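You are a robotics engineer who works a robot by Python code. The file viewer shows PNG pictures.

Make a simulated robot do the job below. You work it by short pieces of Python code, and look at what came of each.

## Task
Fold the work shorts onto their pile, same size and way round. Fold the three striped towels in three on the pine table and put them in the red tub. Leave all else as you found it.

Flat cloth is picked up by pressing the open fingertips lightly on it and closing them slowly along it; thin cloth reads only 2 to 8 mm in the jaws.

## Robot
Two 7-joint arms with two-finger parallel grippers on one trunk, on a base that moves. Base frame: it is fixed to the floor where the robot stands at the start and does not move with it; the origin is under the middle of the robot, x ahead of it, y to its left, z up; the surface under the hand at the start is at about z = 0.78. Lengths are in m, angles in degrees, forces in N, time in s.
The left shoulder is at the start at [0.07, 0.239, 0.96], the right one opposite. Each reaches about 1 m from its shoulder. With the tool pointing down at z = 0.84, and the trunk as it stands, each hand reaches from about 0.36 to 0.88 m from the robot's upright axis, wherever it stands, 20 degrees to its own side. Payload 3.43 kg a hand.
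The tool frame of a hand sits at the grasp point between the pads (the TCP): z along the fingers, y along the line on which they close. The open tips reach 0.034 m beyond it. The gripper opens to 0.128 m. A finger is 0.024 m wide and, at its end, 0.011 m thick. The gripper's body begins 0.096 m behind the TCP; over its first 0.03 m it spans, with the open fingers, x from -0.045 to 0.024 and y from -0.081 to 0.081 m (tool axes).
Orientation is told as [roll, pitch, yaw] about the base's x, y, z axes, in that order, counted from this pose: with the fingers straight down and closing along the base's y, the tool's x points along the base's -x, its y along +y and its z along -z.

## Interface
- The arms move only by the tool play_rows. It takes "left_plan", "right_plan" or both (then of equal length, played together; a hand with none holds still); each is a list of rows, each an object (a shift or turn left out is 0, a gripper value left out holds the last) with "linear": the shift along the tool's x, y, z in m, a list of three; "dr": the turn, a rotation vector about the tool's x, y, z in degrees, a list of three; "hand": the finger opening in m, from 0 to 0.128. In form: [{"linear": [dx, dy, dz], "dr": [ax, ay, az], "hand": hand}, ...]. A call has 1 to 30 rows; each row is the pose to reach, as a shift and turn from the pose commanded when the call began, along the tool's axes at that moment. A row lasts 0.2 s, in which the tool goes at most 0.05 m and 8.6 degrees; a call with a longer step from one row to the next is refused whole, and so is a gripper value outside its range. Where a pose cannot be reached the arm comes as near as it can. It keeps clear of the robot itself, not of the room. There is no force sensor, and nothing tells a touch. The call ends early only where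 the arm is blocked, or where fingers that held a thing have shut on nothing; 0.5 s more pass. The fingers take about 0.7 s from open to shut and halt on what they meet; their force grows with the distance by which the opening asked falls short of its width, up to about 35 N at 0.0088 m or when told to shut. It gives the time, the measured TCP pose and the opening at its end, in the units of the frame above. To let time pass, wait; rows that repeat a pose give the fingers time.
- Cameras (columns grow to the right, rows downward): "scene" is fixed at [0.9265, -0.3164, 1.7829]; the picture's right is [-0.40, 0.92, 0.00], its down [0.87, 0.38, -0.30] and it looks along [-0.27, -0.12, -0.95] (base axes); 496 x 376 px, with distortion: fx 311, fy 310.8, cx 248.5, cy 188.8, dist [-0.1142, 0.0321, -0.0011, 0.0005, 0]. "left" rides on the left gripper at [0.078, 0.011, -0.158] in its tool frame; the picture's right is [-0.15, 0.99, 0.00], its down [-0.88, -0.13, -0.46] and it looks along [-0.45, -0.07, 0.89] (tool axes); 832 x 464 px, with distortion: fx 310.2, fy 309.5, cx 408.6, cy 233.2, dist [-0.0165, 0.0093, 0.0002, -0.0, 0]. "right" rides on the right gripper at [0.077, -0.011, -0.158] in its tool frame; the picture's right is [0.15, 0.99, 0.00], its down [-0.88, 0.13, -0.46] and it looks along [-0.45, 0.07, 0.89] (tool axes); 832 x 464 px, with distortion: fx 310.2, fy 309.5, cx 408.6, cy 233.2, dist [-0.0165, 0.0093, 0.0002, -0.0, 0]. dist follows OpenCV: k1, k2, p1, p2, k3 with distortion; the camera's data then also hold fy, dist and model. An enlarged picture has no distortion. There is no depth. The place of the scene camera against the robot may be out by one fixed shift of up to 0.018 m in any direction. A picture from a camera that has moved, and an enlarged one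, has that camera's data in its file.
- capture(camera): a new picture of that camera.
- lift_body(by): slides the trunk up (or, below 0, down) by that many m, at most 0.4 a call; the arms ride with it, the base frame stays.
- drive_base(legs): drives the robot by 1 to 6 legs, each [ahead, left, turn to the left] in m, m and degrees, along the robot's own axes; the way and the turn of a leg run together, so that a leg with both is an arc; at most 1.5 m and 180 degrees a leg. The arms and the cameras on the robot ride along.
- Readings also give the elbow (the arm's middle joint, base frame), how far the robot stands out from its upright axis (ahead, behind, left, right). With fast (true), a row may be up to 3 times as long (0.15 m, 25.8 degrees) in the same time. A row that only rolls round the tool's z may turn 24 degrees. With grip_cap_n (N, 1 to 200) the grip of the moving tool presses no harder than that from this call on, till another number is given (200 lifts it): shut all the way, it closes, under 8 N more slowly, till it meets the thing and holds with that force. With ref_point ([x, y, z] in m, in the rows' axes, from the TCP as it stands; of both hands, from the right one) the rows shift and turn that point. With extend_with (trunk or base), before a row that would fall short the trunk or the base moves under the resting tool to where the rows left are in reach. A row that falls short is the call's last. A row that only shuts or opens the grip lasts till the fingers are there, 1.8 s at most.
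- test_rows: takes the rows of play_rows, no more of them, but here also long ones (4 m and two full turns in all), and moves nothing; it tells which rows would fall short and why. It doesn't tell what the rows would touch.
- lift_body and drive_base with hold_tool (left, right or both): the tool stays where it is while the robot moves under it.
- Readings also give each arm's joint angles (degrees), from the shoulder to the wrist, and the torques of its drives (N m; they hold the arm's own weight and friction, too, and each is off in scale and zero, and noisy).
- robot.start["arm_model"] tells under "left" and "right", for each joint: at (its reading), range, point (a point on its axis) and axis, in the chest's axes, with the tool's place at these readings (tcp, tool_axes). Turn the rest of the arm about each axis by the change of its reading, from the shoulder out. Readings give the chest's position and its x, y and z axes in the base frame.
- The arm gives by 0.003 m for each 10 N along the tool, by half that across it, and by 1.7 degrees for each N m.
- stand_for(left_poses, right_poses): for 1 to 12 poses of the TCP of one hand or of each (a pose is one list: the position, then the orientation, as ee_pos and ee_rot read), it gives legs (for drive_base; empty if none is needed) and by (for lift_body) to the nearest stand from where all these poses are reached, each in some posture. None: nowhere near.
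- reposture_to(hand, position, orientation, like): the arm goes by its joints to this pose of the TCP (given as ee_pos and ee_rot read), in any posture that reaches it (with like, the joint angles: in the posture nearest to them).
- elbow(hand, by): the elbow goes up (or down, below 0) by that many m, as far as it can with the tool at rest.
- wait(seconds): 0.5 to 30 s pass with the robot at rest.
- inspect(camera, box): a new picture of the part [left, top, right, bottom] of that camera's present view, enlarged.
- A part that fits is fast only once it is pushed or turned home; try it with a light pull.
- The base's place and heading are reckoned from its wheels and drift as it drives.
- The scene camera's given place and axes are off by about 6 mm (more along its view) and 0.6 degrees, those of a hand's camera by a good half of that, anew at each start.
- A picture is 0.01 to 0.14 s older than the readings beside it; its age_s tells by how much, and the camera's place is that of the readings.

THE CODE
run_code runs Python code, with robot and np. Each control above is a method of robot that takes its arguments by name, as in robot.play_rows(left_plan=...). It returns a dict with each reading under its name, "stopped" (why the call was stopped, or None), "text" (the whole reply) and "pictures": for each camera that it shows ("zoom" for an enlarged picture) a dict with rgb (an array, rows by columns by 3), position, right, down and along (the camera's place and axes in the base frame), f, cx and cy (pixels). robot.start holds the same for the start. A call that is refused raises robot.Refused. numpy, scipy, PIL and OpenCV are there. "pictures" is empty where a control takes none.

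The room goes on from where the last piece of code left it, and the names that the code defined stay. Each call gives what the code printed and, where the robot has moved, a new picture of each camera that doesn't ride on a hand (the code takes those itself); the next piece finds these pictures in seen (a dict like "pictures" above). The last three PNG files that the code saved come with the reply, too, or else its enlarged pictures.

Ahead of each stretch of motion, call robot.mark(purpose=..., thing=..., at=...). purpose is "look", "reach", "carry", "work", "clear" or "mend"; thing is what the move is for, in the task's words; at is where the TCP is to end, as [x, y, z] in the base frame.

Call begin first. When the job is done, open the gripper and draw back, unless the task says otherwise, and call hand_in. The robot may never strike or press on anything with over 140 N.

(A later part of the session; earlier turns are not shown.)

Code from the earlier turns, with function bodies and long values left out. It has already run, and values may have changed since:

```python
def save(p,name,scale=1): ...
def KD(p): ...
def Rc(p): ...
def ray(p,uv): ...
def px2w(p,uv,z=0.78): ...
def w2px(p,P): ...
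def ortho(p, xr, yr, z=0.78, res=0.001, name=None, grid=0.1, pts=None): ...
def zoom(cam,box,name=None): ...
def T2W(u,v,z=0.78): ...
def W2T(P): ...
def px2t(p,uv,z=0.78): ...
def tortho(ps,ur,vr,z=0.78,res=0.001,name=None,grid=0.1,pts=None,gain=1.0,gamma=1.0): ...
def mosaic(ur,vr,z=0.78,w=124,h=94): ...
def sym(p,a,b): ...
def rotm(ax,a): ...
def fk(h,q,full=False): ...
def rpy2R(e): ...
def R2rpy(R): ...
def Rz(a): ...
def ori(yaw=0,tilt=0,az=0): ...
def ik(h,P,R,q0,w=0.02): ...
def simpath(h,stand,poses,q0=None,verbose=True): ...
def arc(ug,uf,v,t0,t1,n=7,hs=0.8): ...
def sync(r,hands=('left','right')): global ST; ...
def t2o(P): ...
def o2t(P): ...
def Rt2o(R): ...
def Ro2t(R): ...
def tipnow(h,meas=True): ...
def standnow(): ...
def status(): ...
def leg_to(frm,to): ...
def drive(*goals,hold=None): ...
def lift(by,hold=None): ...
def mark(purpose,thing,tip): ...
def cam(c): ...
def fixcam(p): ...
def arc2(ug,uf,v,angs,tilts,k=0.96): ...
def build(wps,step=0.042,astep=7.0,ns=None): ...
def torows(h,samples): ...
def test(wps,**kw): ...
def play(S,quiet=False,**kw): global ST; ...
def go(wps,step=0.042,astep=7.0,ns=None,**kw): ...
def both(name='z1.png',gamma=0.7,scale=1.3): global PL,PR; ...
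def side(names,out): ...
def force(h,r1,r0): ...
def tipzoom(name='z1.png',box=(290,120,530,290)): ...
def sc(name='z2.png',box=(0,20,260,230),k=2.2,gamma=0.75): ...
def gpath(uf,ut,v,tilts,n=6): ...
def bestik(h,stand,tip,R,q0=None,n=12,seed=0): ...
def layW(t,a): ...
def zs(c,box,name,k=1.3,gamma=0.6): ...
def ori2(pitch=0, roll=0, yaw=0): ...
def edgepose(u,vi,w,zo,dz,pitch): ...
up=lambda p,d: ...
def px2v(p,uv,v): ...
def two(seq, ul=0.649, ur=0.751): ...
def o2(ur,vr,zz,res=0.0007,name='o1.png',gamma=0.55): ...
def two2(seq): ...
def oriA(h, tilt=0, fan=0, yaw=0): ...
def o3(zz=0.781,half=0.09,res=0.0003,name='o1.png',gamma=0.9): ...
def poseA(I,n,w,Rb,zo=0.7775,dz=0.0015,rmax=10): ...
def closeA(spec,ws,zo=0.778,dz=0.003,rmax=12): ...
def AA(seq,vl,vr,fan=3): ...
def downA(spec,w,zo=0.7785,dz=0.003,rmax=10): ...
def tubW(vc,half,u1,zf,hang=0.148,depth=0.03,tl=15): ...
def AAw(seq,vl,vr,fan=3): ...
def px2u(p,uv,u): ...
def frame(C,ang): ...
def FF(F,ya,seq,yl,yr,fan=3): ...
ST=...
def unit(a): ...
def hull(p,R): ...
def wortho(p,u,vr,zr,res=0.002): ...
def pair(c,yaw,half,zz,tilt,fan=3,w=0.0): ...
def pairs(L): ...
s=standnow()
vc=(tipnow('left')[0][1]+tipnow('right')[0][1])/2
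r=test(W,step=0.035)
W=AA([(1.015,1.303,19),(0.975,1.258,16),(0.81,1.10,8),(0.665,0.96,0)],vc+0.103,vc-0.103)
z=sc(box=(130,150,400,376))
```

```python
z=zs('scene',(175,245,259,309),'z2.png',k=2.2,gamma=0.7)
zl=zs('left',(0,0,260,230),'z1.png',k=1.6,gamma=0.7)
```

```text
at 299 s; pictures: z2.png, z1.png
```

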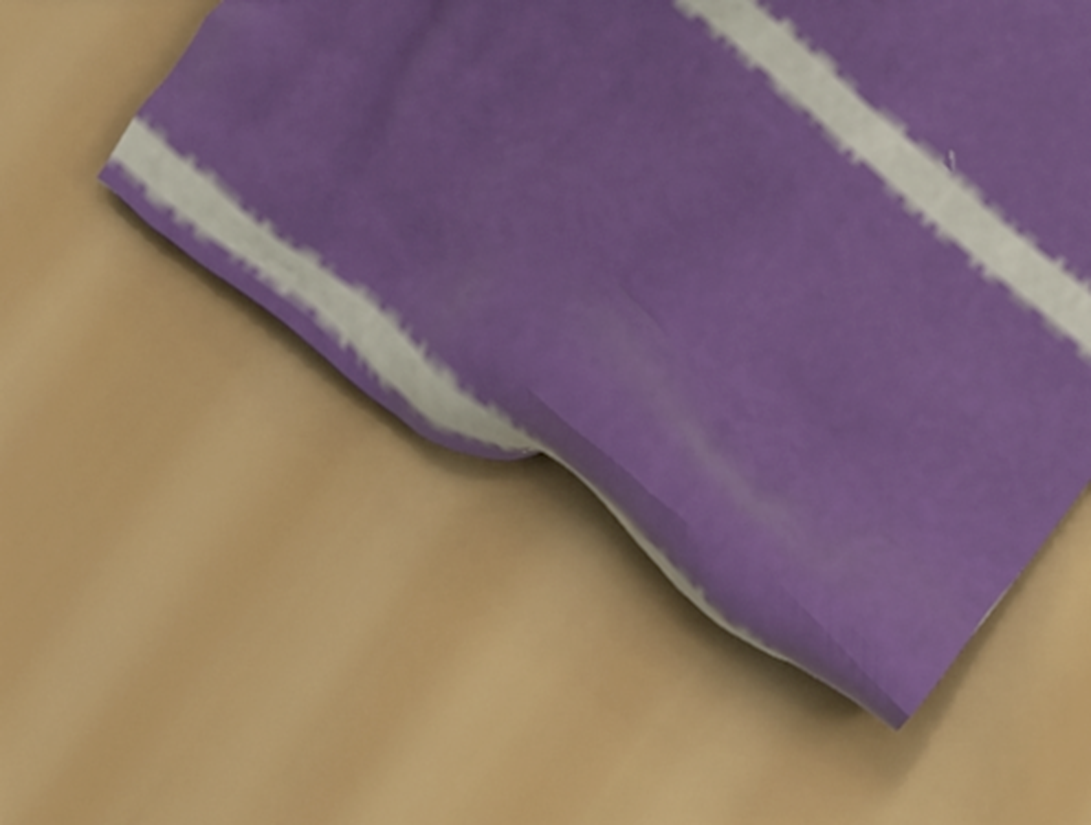

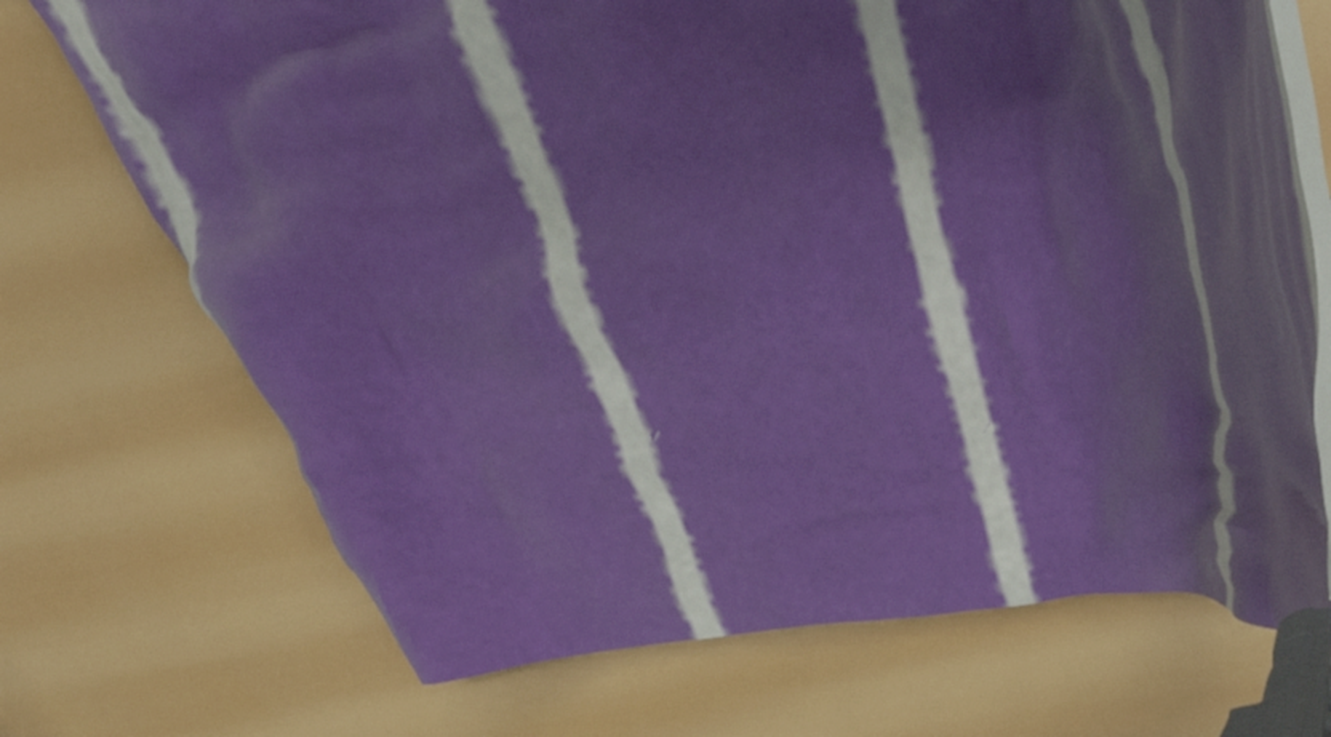

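```python
W=AA([(0.565,0.955,-22)],vc+0.101,vc-0.105)
r=test(W,step=0.02)
if 'short' not in r['text']:
    mark('work','purple striped towel',W['left'][-1][0])
    go(W,step=0.02)
    both()
    z=sc(box=(150,130,380,330))
    tortho(z,(0.5,1.1),(-0.45,0.1),z=0.783,res=0.0006,name='o1.png',gamma=0.7,grid=0.05)
```

```text
5 rows; every row is in reach
t 300.2 stopped None stand [ 0.243 -0.175  0.3    1.34 ]
left tip [ 0.5665 -0.0788  0.9547] err [ 1.5  0.5 -0.3] dir [-0.37 -0.05 -0.93] y [-0.93 -0.    0.37] w 0.0025 q [81.3, 32.2, -104.7, 129.2, -86.4, 74.1, 5.1]
right tip [ 0.5656 -0.2843  0.9544] err [ 0.6  1.  -0.6] dir [-0.38  0.05 -0.93] y [ 0.93 -0.   -0.38] w 0.0027 q [76.6, 35.1, -99.3, 130.2, -87.8, 79.1, 4.8]
at 301 s; pictures: scene, z1.png, z2.png, o1.png
```

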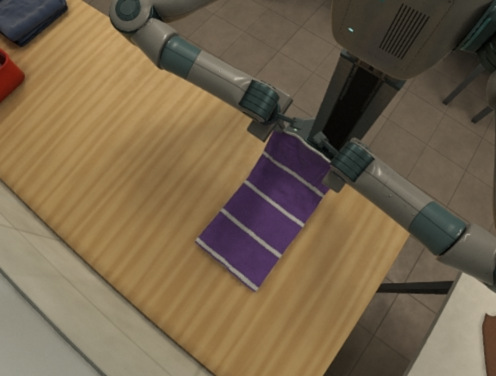

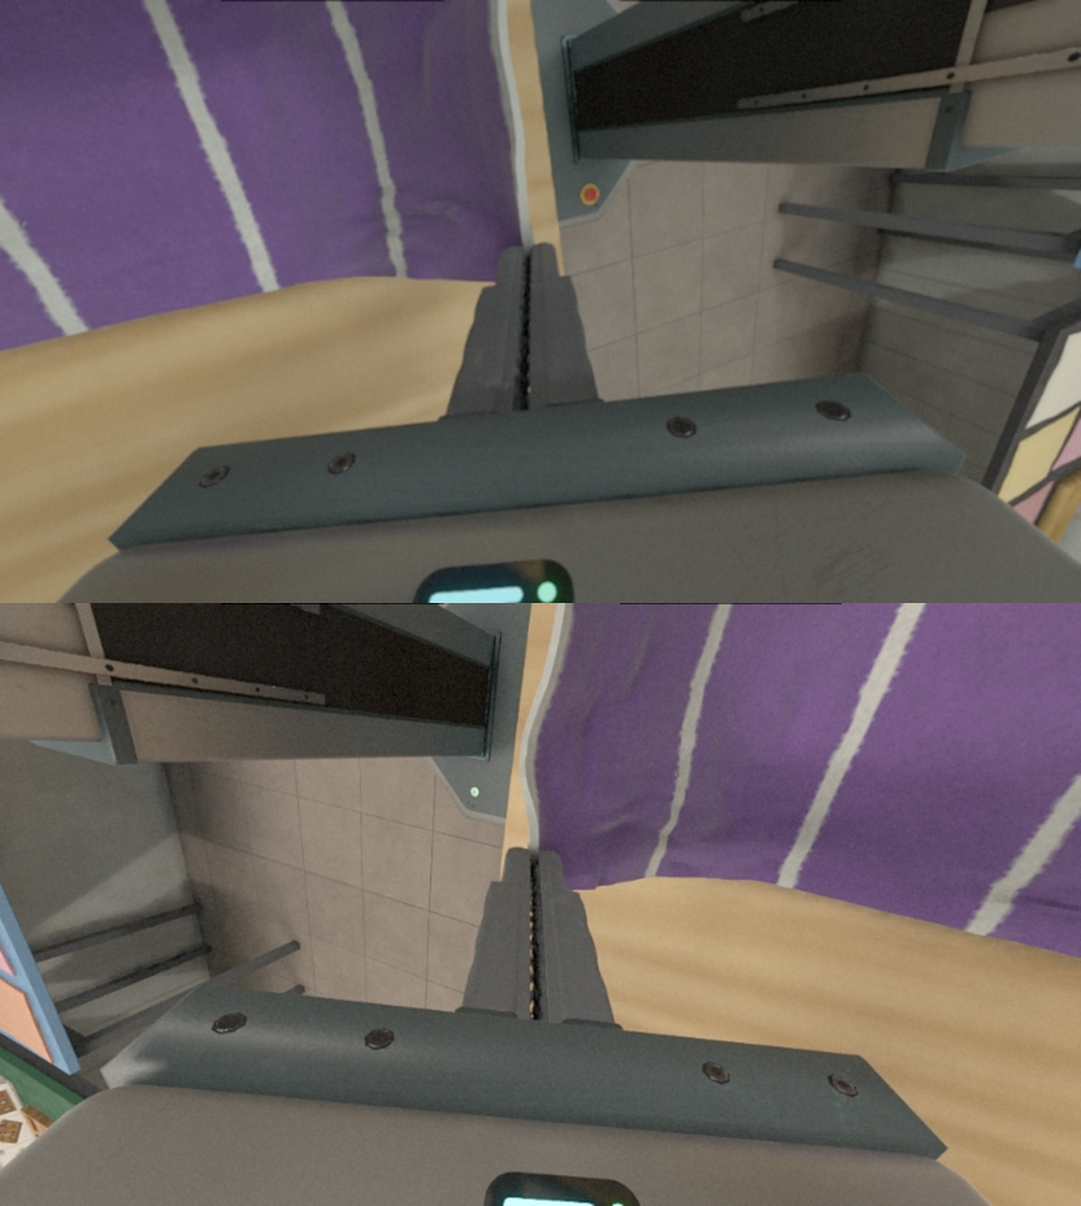

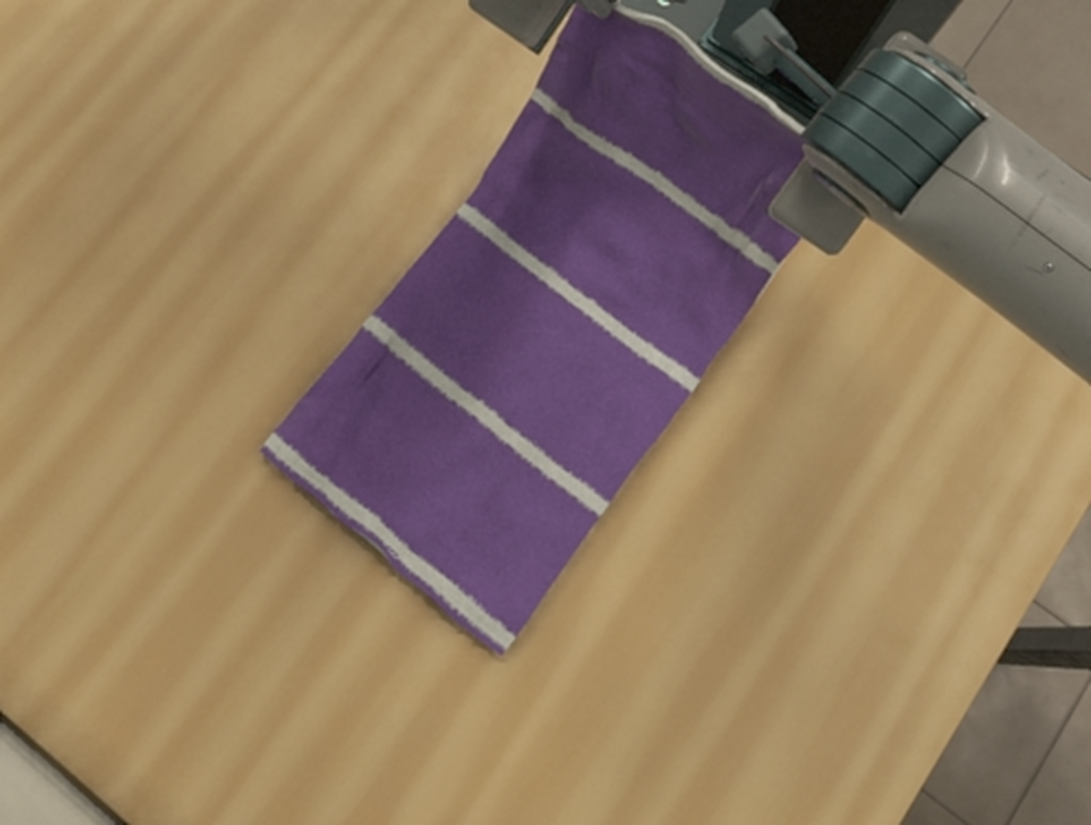

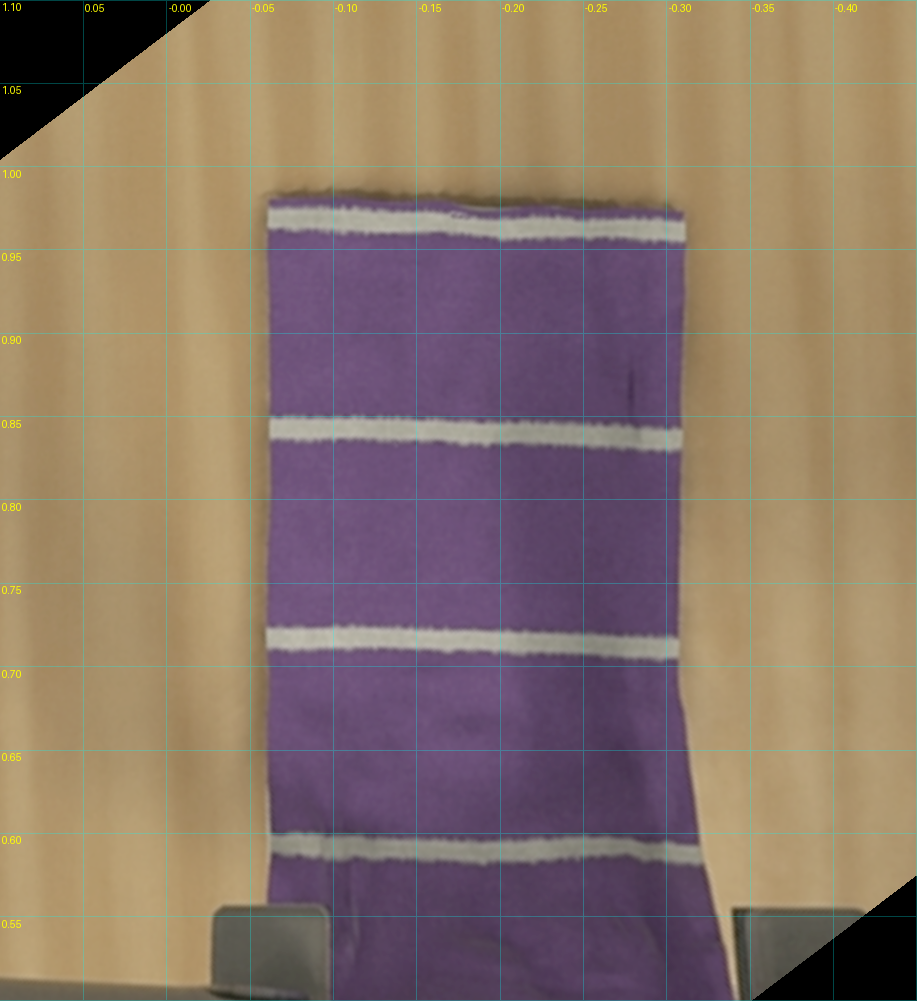

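```python
o2((0.6,0.95),(-0.37,0.0),0.783,res=0.0006,gamma=0.8)
```

```text
at 301 s; pictures: a.png, b.png, o1.png
```

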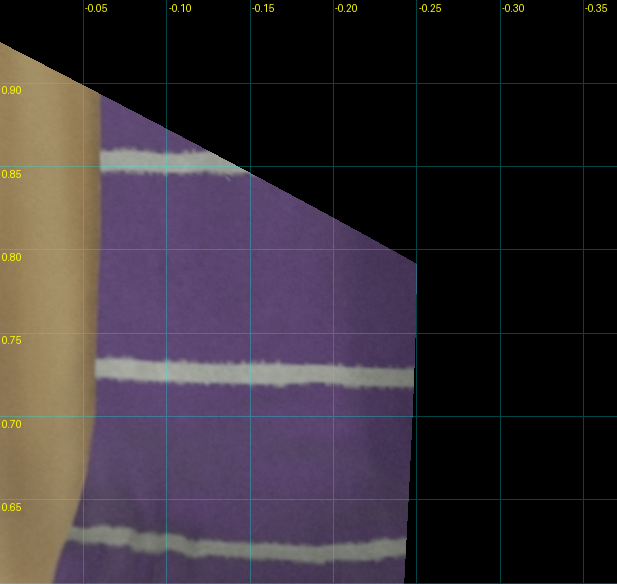

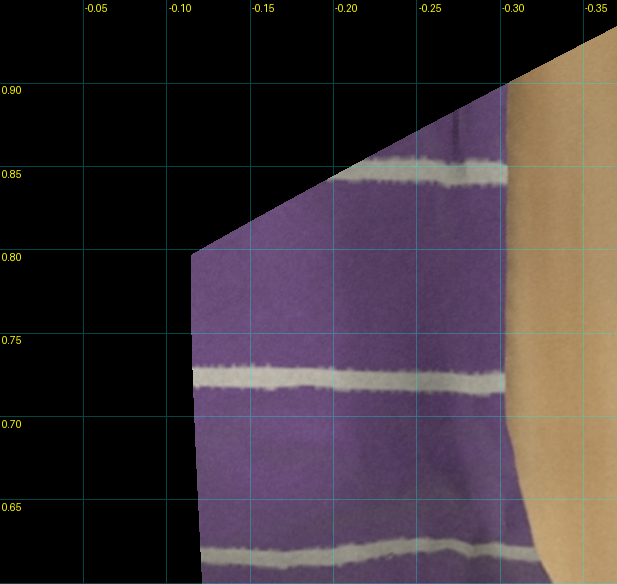

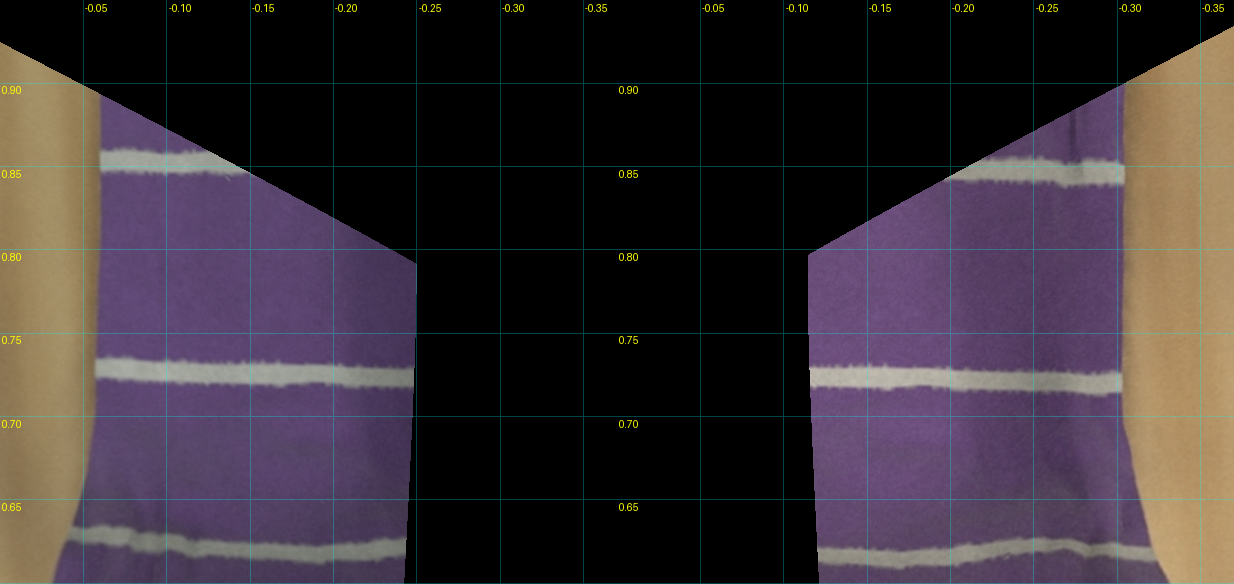

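```python
ang=-1.3; F=frame((0.737,-0.1817),ang)
def FW(seq,half=0.103,fan=3,F_=None,a=None):
    F_=F_ or F; a=ang if a is None else a
    return {h:[(F_(x,s*half,zz),oriA(h,t,fan,a),w) for x,zz,t,w in seq] for h,s in (('left',1),('right',-1))}
W=FW([(-0.105,0.93,-20,0),(-0.03,0.868,-24,0),(0.057,0.798,-32,0)],half=0.104)
r=test(W,step=0.03)
if 'short' not in r['text']:
    mark('work','purple striped towel',W['left'][-1][0])
    go(W,step=0.03,ns=[3,4,5])
    both()
    z=sc(box=(150,130,380,330))
    tortho(z,(0.55,1.05),(-0.42,0.06),z=0.785,res=0.0006,name='o1.png',gamma=0.7,grid=0.05)
```

```text
10 rows; every row is in reach
t 303.5 stopped None stand [ 0.243 -0.175  0.3    1.341]
left tip [ 0.7976 -0.0777  0.7976] err [ 1.3  1.3 -0.4] dir [-0.53 -0.04 -0.85] y [-0.85  0.02  0.53] w 0.0025 q [68.8, 13.0, -102.9, 55.8, -74.0, 85.8, -50.0]
right tip [ 0.7923 -0.2866  0.7974] err [ 0.6  0.4 -0.6] dir [-0.53  0.06 -0.85] y [ 0.85 -0.02 -0.53] w 0.0027 q [66.8, 16.7, -98.2, 59.3, -77.3, 86.7, -47.0]
at 304 s; pictures: scene, z1.png, z2.png, o1.png
```

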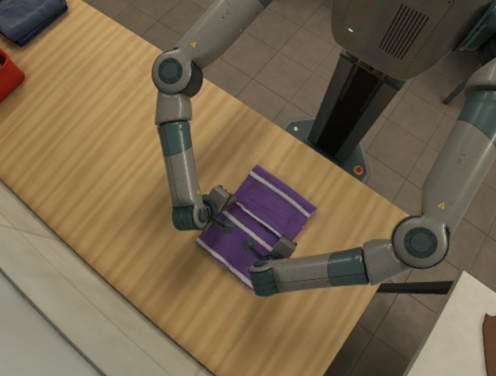

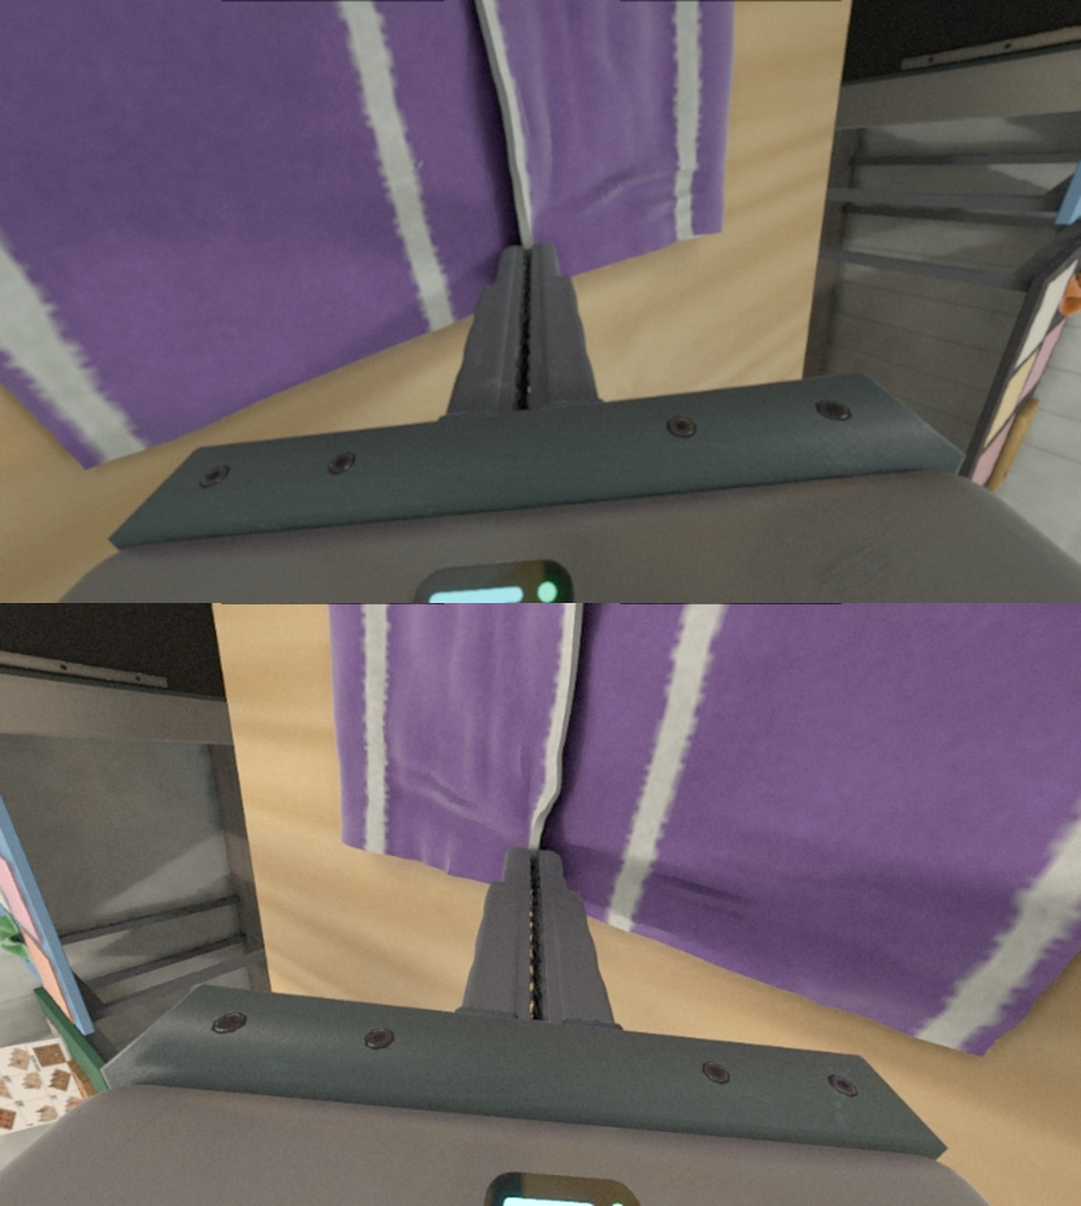

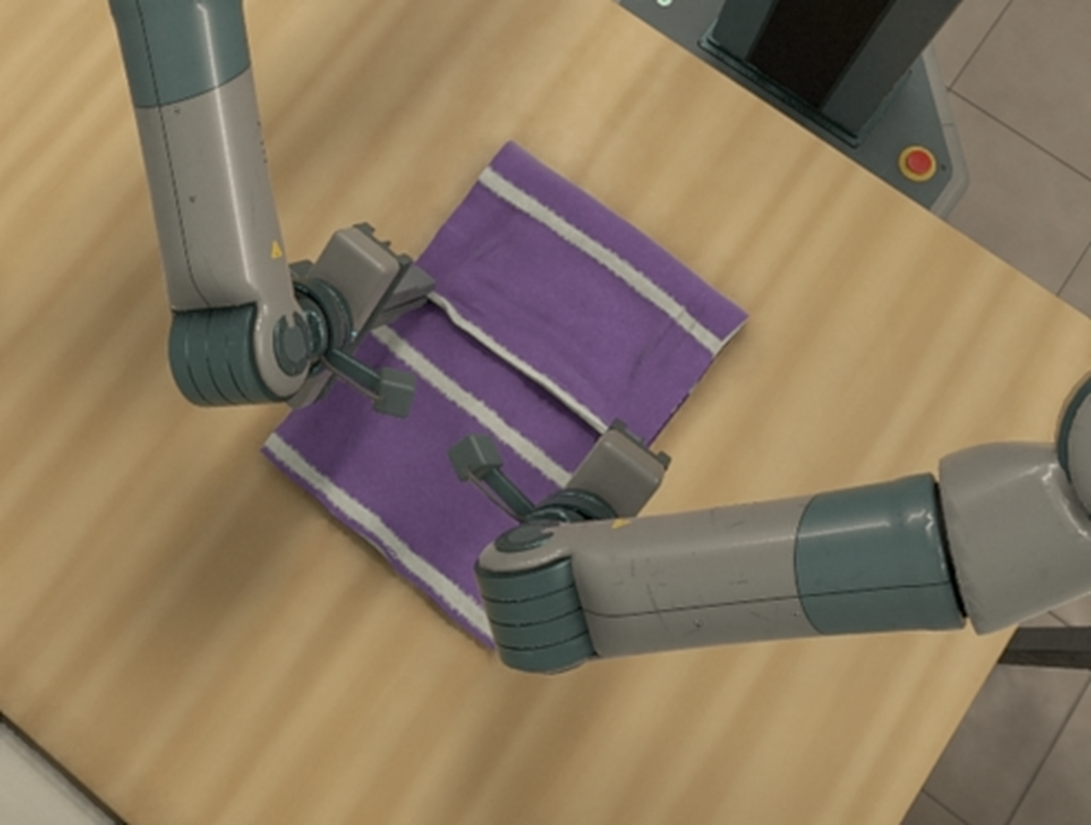

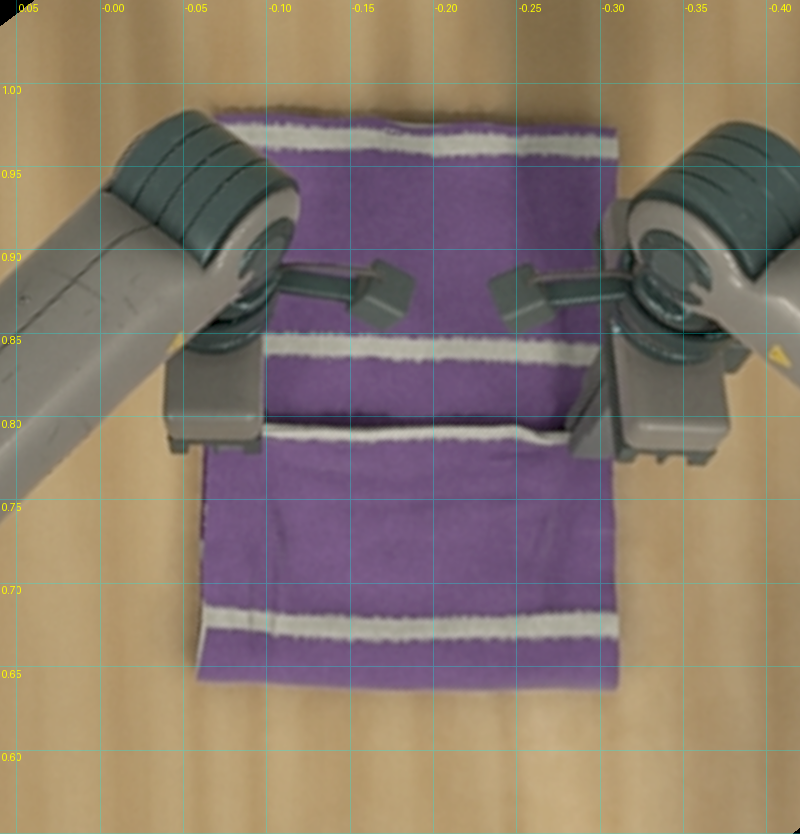

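```python
print(px2t(PL,np.array([88,468])/1.3,0.783),px2t(PR,np.array([982,1054-603])/1.3,0.783))
W=FW([(0.057,0.799,-32,0.02),(0.072,0.815,-30,0.028),(0.13,0.86,-18,0.033),(0.24,0.882,-3,0.033)],half=0.104,fan=4)
r=test(W,ns=[2,2,0,0])
if 'short' not in r['text']:
    mark('reach','purple striped towel',F(0.24,0.104,0.812))
    go(W,ns=[2,2,0,0])
    lift(-0.07)
    status(); both(); o3(0.783)
    z=sc(box=(150,130,380,330))
```

```text
[[ 0.98859931 -0.05871071  0.783     ]] [[ 0.97980605 -0.30614912  0.783     ]]
9 rows; every row is in reach
t 306.0 stopped None stand [ 0.243 -0.175  0.3    1.341]
left tip [ 0.9807 -0.0817  0.882 ] err [1.4 1.4 0. ] dir [-0.05 -0.07 -1.  ] y [-1.    0.02  0.05] w 0.0325 q [78.9, 12.8, -100.5, 54.0, -86.4, 72.7, -50.5]
right tip [ 0.9756 -0.2904  0.882 ] err [1.  0.7 0. ] dir [-0.05  0.07 -1.  ] y [ 1.   -0.02 -0.05] w 0.0328 q [77.1, 16.7, -96.1, 57.9, -90.5, 74.5, -47.1]
t 307.5 stopped None stand [ 0.243 -0.175  0.3    1.27 ]
left tip [ 0.9806 -0.0817  0.8125] err [0. 0. 0.] dir [-0.05 -0.07 -1.  ] y [-1.    0.02  0.05] w 0.0325 q [79.5, 12.8, -101.8, 54.2, -85.4, 72.0, -50.4]
right tip [ 0.9757 -0.2906  0.8124] err [0. 0. 0.] dir [-0.05  0.07 -1.  ] y [ 1.   -0.02 -0.05] w 0.0328 q [77.8, 16.7, -97.5, 58.0, -89.3, 73.8, -47.1]
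at 308 s; pictures: scene, b.png, o1.png, z2.png
```

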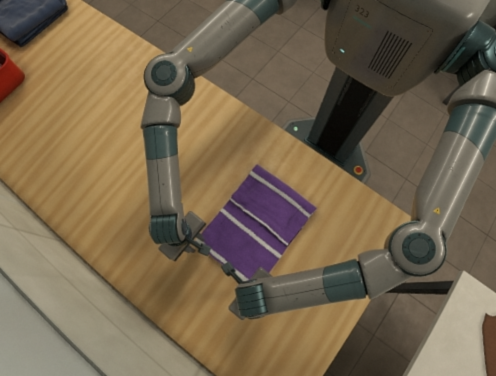

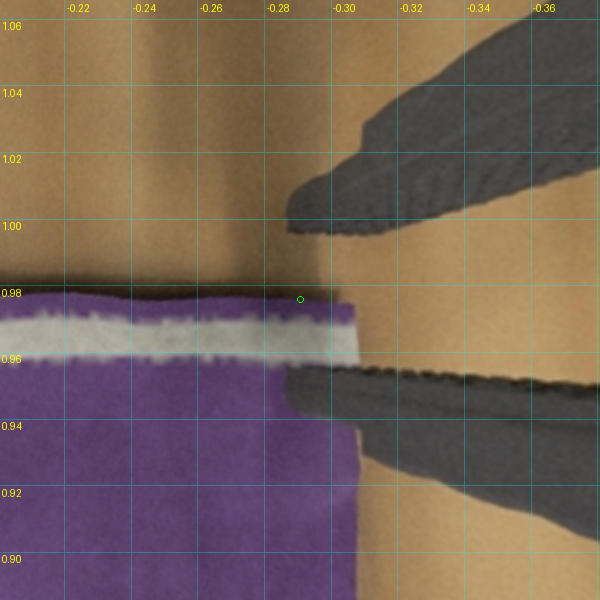

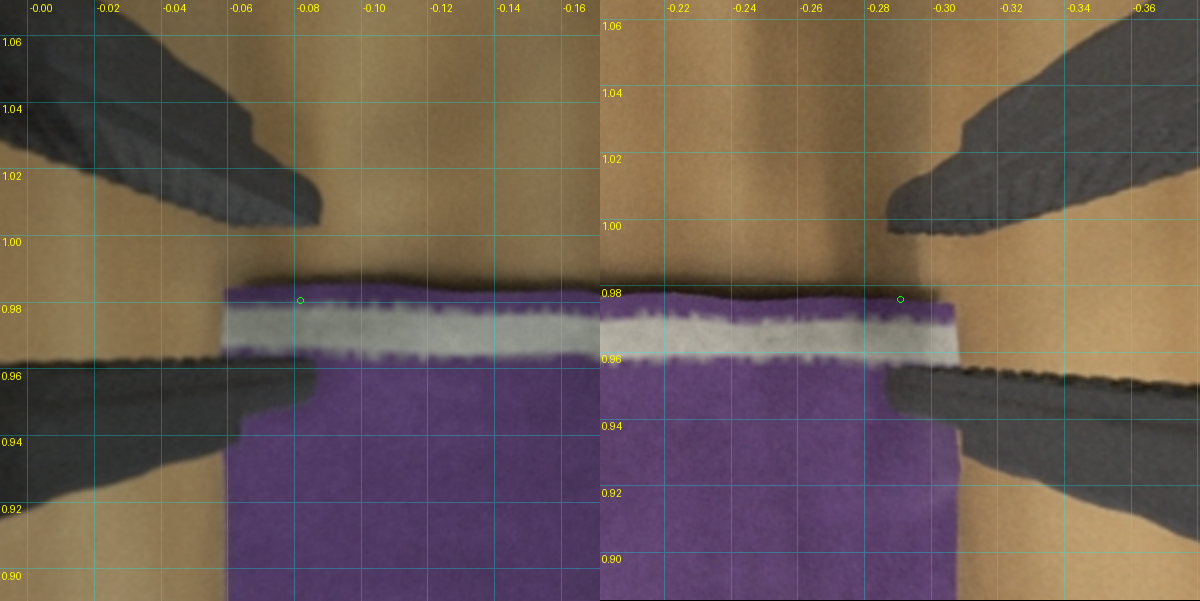

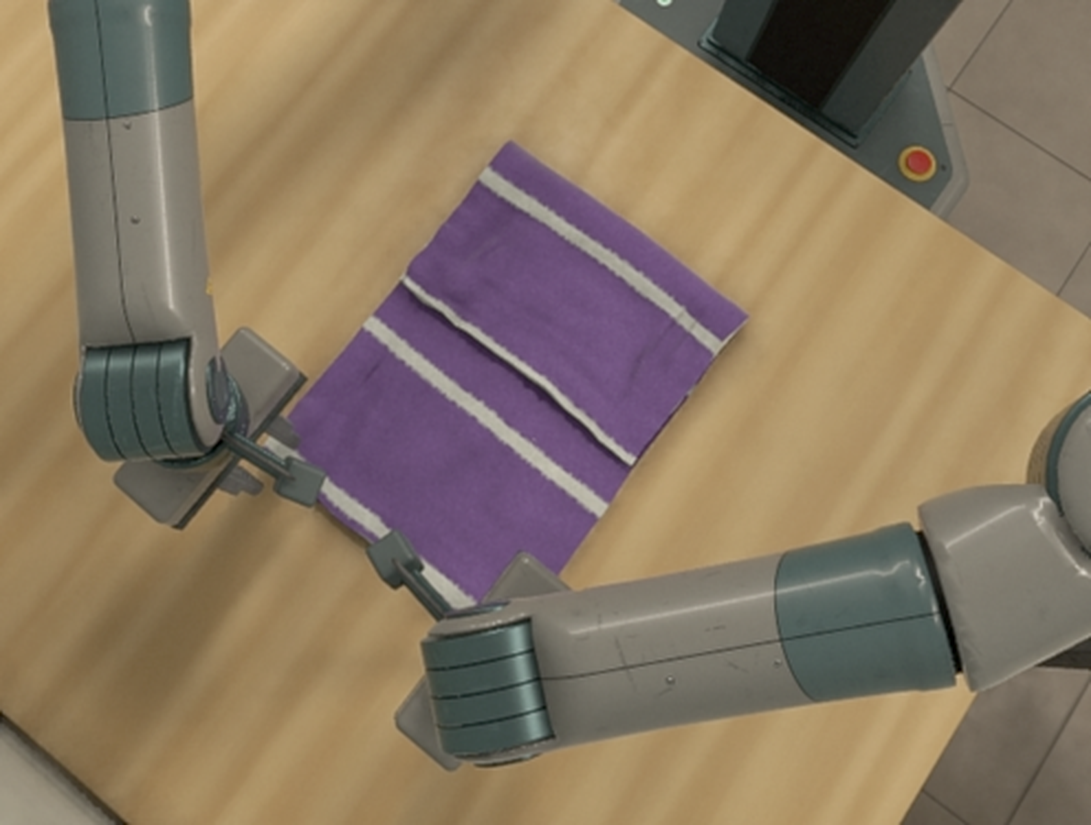

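```python
n=unit(-1.5)
IL=np.array([0.9855,-0.077])-0.026*n; IR=np.array([0.9772,-0.289])-0.026*n
spec={'left':(IL,n,oriA('left',0,4,-1.5)),'right':(IR,n,oriA('right',0,4,-1.5))}
W=downA(spec,0.033,zo=0.7785,dz=0.0022); W2=closeA(spec,[0.027,0.02,0.013],zo=0.7785,dz=0.0022,rmax=7)
WW={h:W[h]+W2[h] for h in W}
r=test(WW,ns=[2,2,1,2,2,2])
if 'short' not in r['text']:
    mark('reach','purple striped towel',W2['left'][-1][0])
    go(W,ns=[2,2]); go(W2,ns=[1,2,2,2])
    pl,pr=W2['left'][-1][0],W2['right'][-1][0]
    W={'left':[(pl+[-0.002,0,0.012],None,0.0),(pl+[-0.02,0,0.06],oriA('left',-3,3,-1.5),0.0)],'right':[(pr+[-0.002,0,0.012],None,0.0),(pr+[-0.02,0,0.06],oriA('right',-3,3,-1.5),0.0)]}
    mark('work','purple striped towel',W['left'][-1][0])
    go(W,ns=[2,2])
    both(); tipzoom('z3.png'); z=sc(box=(150,130,380,330))
```

```text
11 rows; every row is in reach
t 308.7 stopped None stand [ 0.243 -0.175  0.3    1.27 ]
left tip [ 0.9761 -0.0771  0.7833] err [ 0.1 -0.4  2.8] dir [-0.07 -0.07 -1.  ] y [-1.    0.02  0.07] w 0.0323 q [76.9, 11.7, -101.8, 50.4, -85.2, 71.2, -53.1]
right tip [ 0.9678 -0.2886  0.7825] err [0.2 0.2 2. ] dir [-0.06  0.07 -1.  ] y [ 1.   -0.02 -0.06] w 0.0325 q [75.3, 15.7, -97.8, 55.8, -89.8, 72.2, -48.1]
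t 310.7 stopped None stand [ 0.243 -0.175  0.3    1.27 ]
left tip [ 0.9649 -0.0773  0.7851] err [ 2.4 -0.9  5.4] dir [-0.12 -0.07 -0.99] y [-0.99  0.02  0.11] w 0.0055 q [76.7, 11.6, -101.2, 49.8, -83.5, 73.4, -54.0]
right tip [ 0.9558 -0.2877  0.783 ] err [1.6 0.7 3.3] dir [-0.11  0.07 -0.99] y [ 0.99 -0.02 -0.12] w 0.0082 q [75.1, 15.3, -97.4, 54.8, -87.9, 74.7, -49.1]
t 312.5 stopped None stand [ 0.243 -0.175  0.3    1.27 ]
left tip [ 0.9417 -0.0767  0.8398] err [-0.8 -0.4  0.1] dir [-0.05 -0.05 -1.  ] y [-1.    0.02  0.05] w 0.0025 q [82.4, 18.4, -102.4, 69.2, -87.3, 73.0, -40.8]
right tip [ 0.9335 -0.2883  0.8392] err [-0.7  0.1 -0.5] dir [-0.05  0.06 -1.  ] y [ 1.   -0.02 -0.05] w 0.0025 q [80.2, 21.8, -98.1, 72.8, -91.1, 75.2, -37.0]
at 313 s; pictures: scene, z1.png, z3.png, z2.png
```

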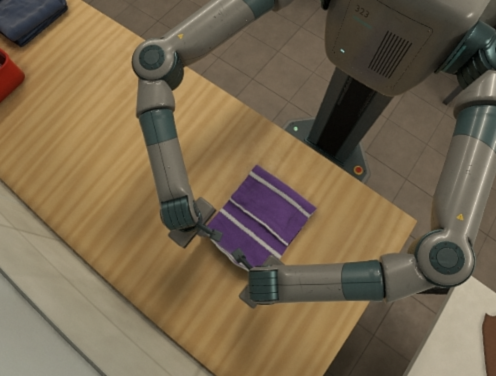

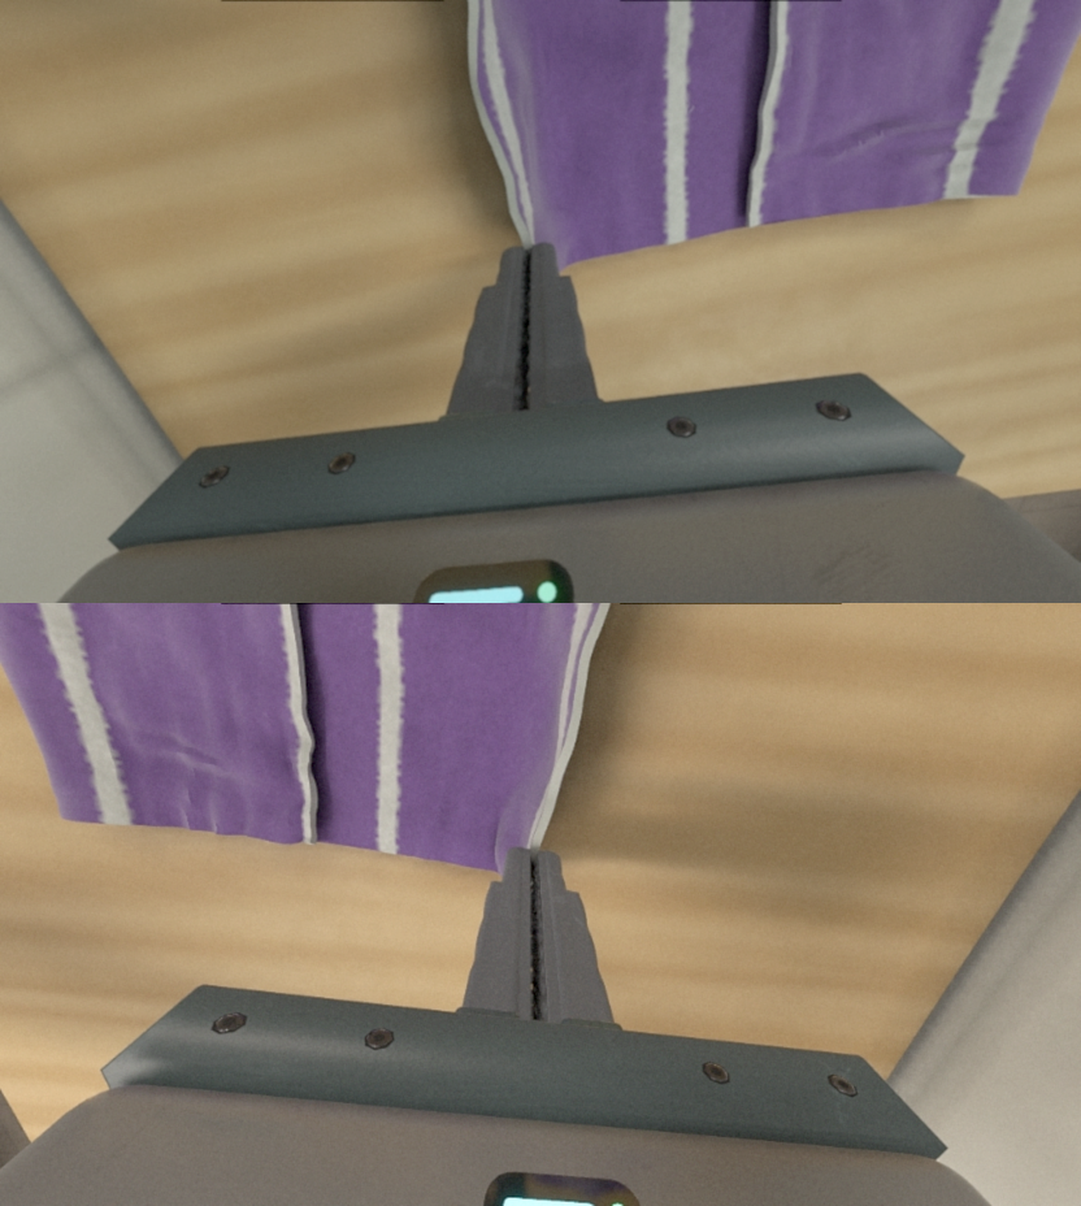

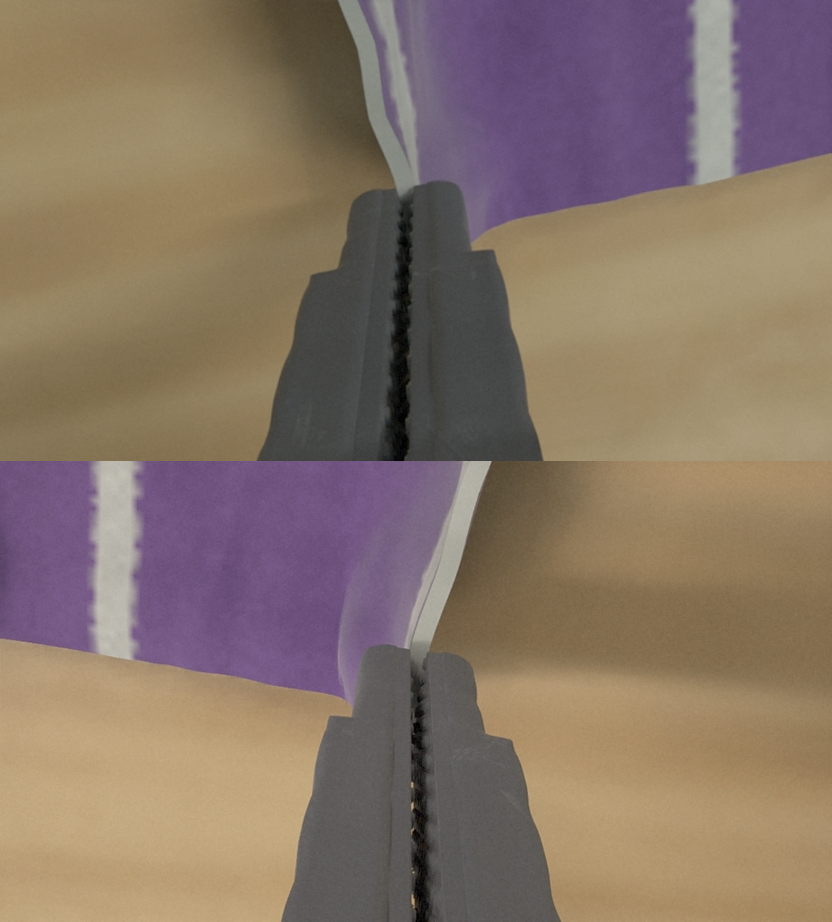

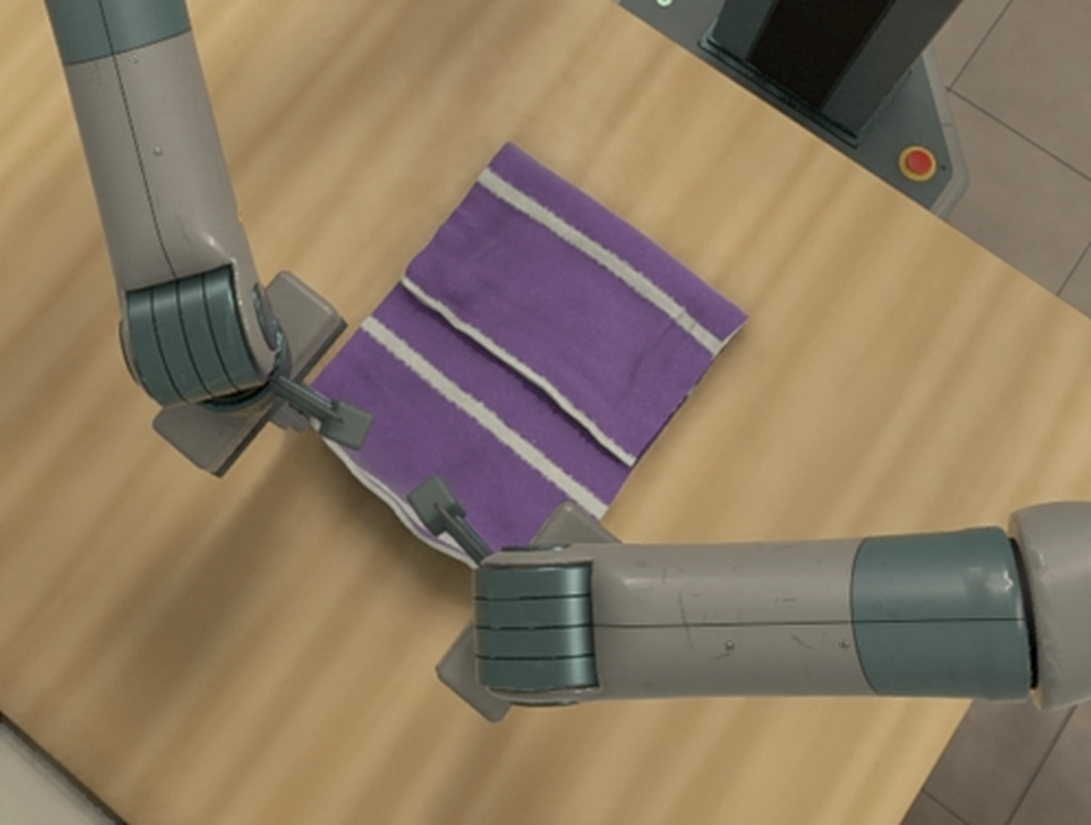

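```python
a=px2t(PL,np.array([1020,195])/1.3,0.79).ravel(); b=px2t(PR,np.array([62,820-603])/1.3,0.79).ravel(); print(a,b)
print(px2t(PL,np.array([750,226])/1.3,0.79),px2t(PR,np.array([316,843-603])/1.3,0.79))
print(px2t(PL,np.array([676,243])/1.3,0.783),px2t(PR,np.array([389,853-603])/1.3,0.783))
F=frame((0.735,-0.1815),-1.3); ang=-1.3
x1=(a[0]+b[0])/2-0.735; print(x1)
W=FW([(0.16,0.885,0,0),(0.09,0.92,8,0),(0.0,0.86,18,0),(x1+0.012,0.803,25,0)],half=0.1055)
r=test(W,step=0.03)
simpath('left',standnow(),[p[:2] for p in W['left']],q0=np.array(ST['left_joint angles']))
```

```text
[ 0.63299547 -0.05258953  0.79      ] [ 0.62863226 -0.31164396  0.79      ]
[[ 0.80327013 -0.06316369  0.79      ]] [[ 0.79411794 -0.3047764   0.79      ]]
[[ 0.84801256 -0.05805463  0.783     ]] [[ 0.83887582 -0.30750468  0.783     ]]
-0.10418613596692383
13 rows; every row is in reach
left [ 0.9  -0.08  0.88] q [ 83.  23. -98.  84. -93.  77. -30.] err 0.000 0.0 mg 38 elbow [0.71 0.21 1.22] wrist [ 0.9  -0.07  1.15]
left [ 0.83 -0.08  0.92] q [  86.   30.  -99.  108. -103.   77.  -11.] err 0.000 0.0 mg 36 elbow [0.69 0.26 1.24] wrist [ 0.79 -0.06  1.19]
left [ 0.74 -0.08  0.86] q [  77.   33. -103.  129. -130.   81.   10.] err 0.000 0.0 mg 15 elbow [0.67 0.27 1.18] wrist [ 0.65 -0.06  1.12]
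left [ 0.65 -0.07  0.8 ] q [  69.   28. -118.  139. -154.   91.   28.] err 0.000 0.0 mg 5 elbow [0.67 0.24 1.12] wrist [ 0.53 -0.06  1.05]
at 313 s; pictures: scene
```

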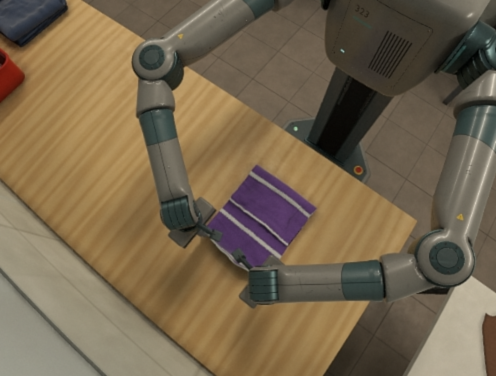

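```python
W=FW([(0.16,0.885,0,0),(0.09,0.92,7,0),(0.005,0.862,16,0),(-0.077,0.805,23,0)],half=0.1055)
r=test(W,step=0.03)
if 'short' not in r['text']:
    mark('work','purple striped towel',W['left'][-1][0])
    go(W,step=0.03,ns=[2,3,4,5])
    both()
    z=sc(box=(190,130,360,290))
    tortho(z,(0.55,0.95),(-0.42,0.06),z=0.795,res=0.0006,name='o1.png',gamma=0.7,grid=0.05)
```

```text
12 rows; every row is in reach
t 316.1 stopped None stand [ 0.243 -0.175  0.3    1.27 ]
left tip [ 0.6599 -0.0756  0.8055] err [-0.5 -1.3  0.5] dir [ 0.39 -0.06 -0.92] y [-0.92  0.02 -0.39] w 0.0023 q [72.4, 28.3, -118.4, 138.3, -150.3, 87.4, 28.4]
right tip [ 0.6557 -0.2847  0.8043] err [ 0.1  0.5 -0.7] dir [ 0.39  0.04 -0.92] y [ 0.92 -0.02  0.39] w 0.0023 q [68.2, 30.4, -114.5, 139.2, -151.3, 91.3, 27.6]
at 316 s; pictures: scene, z1.png, z2.png, o1.png
```

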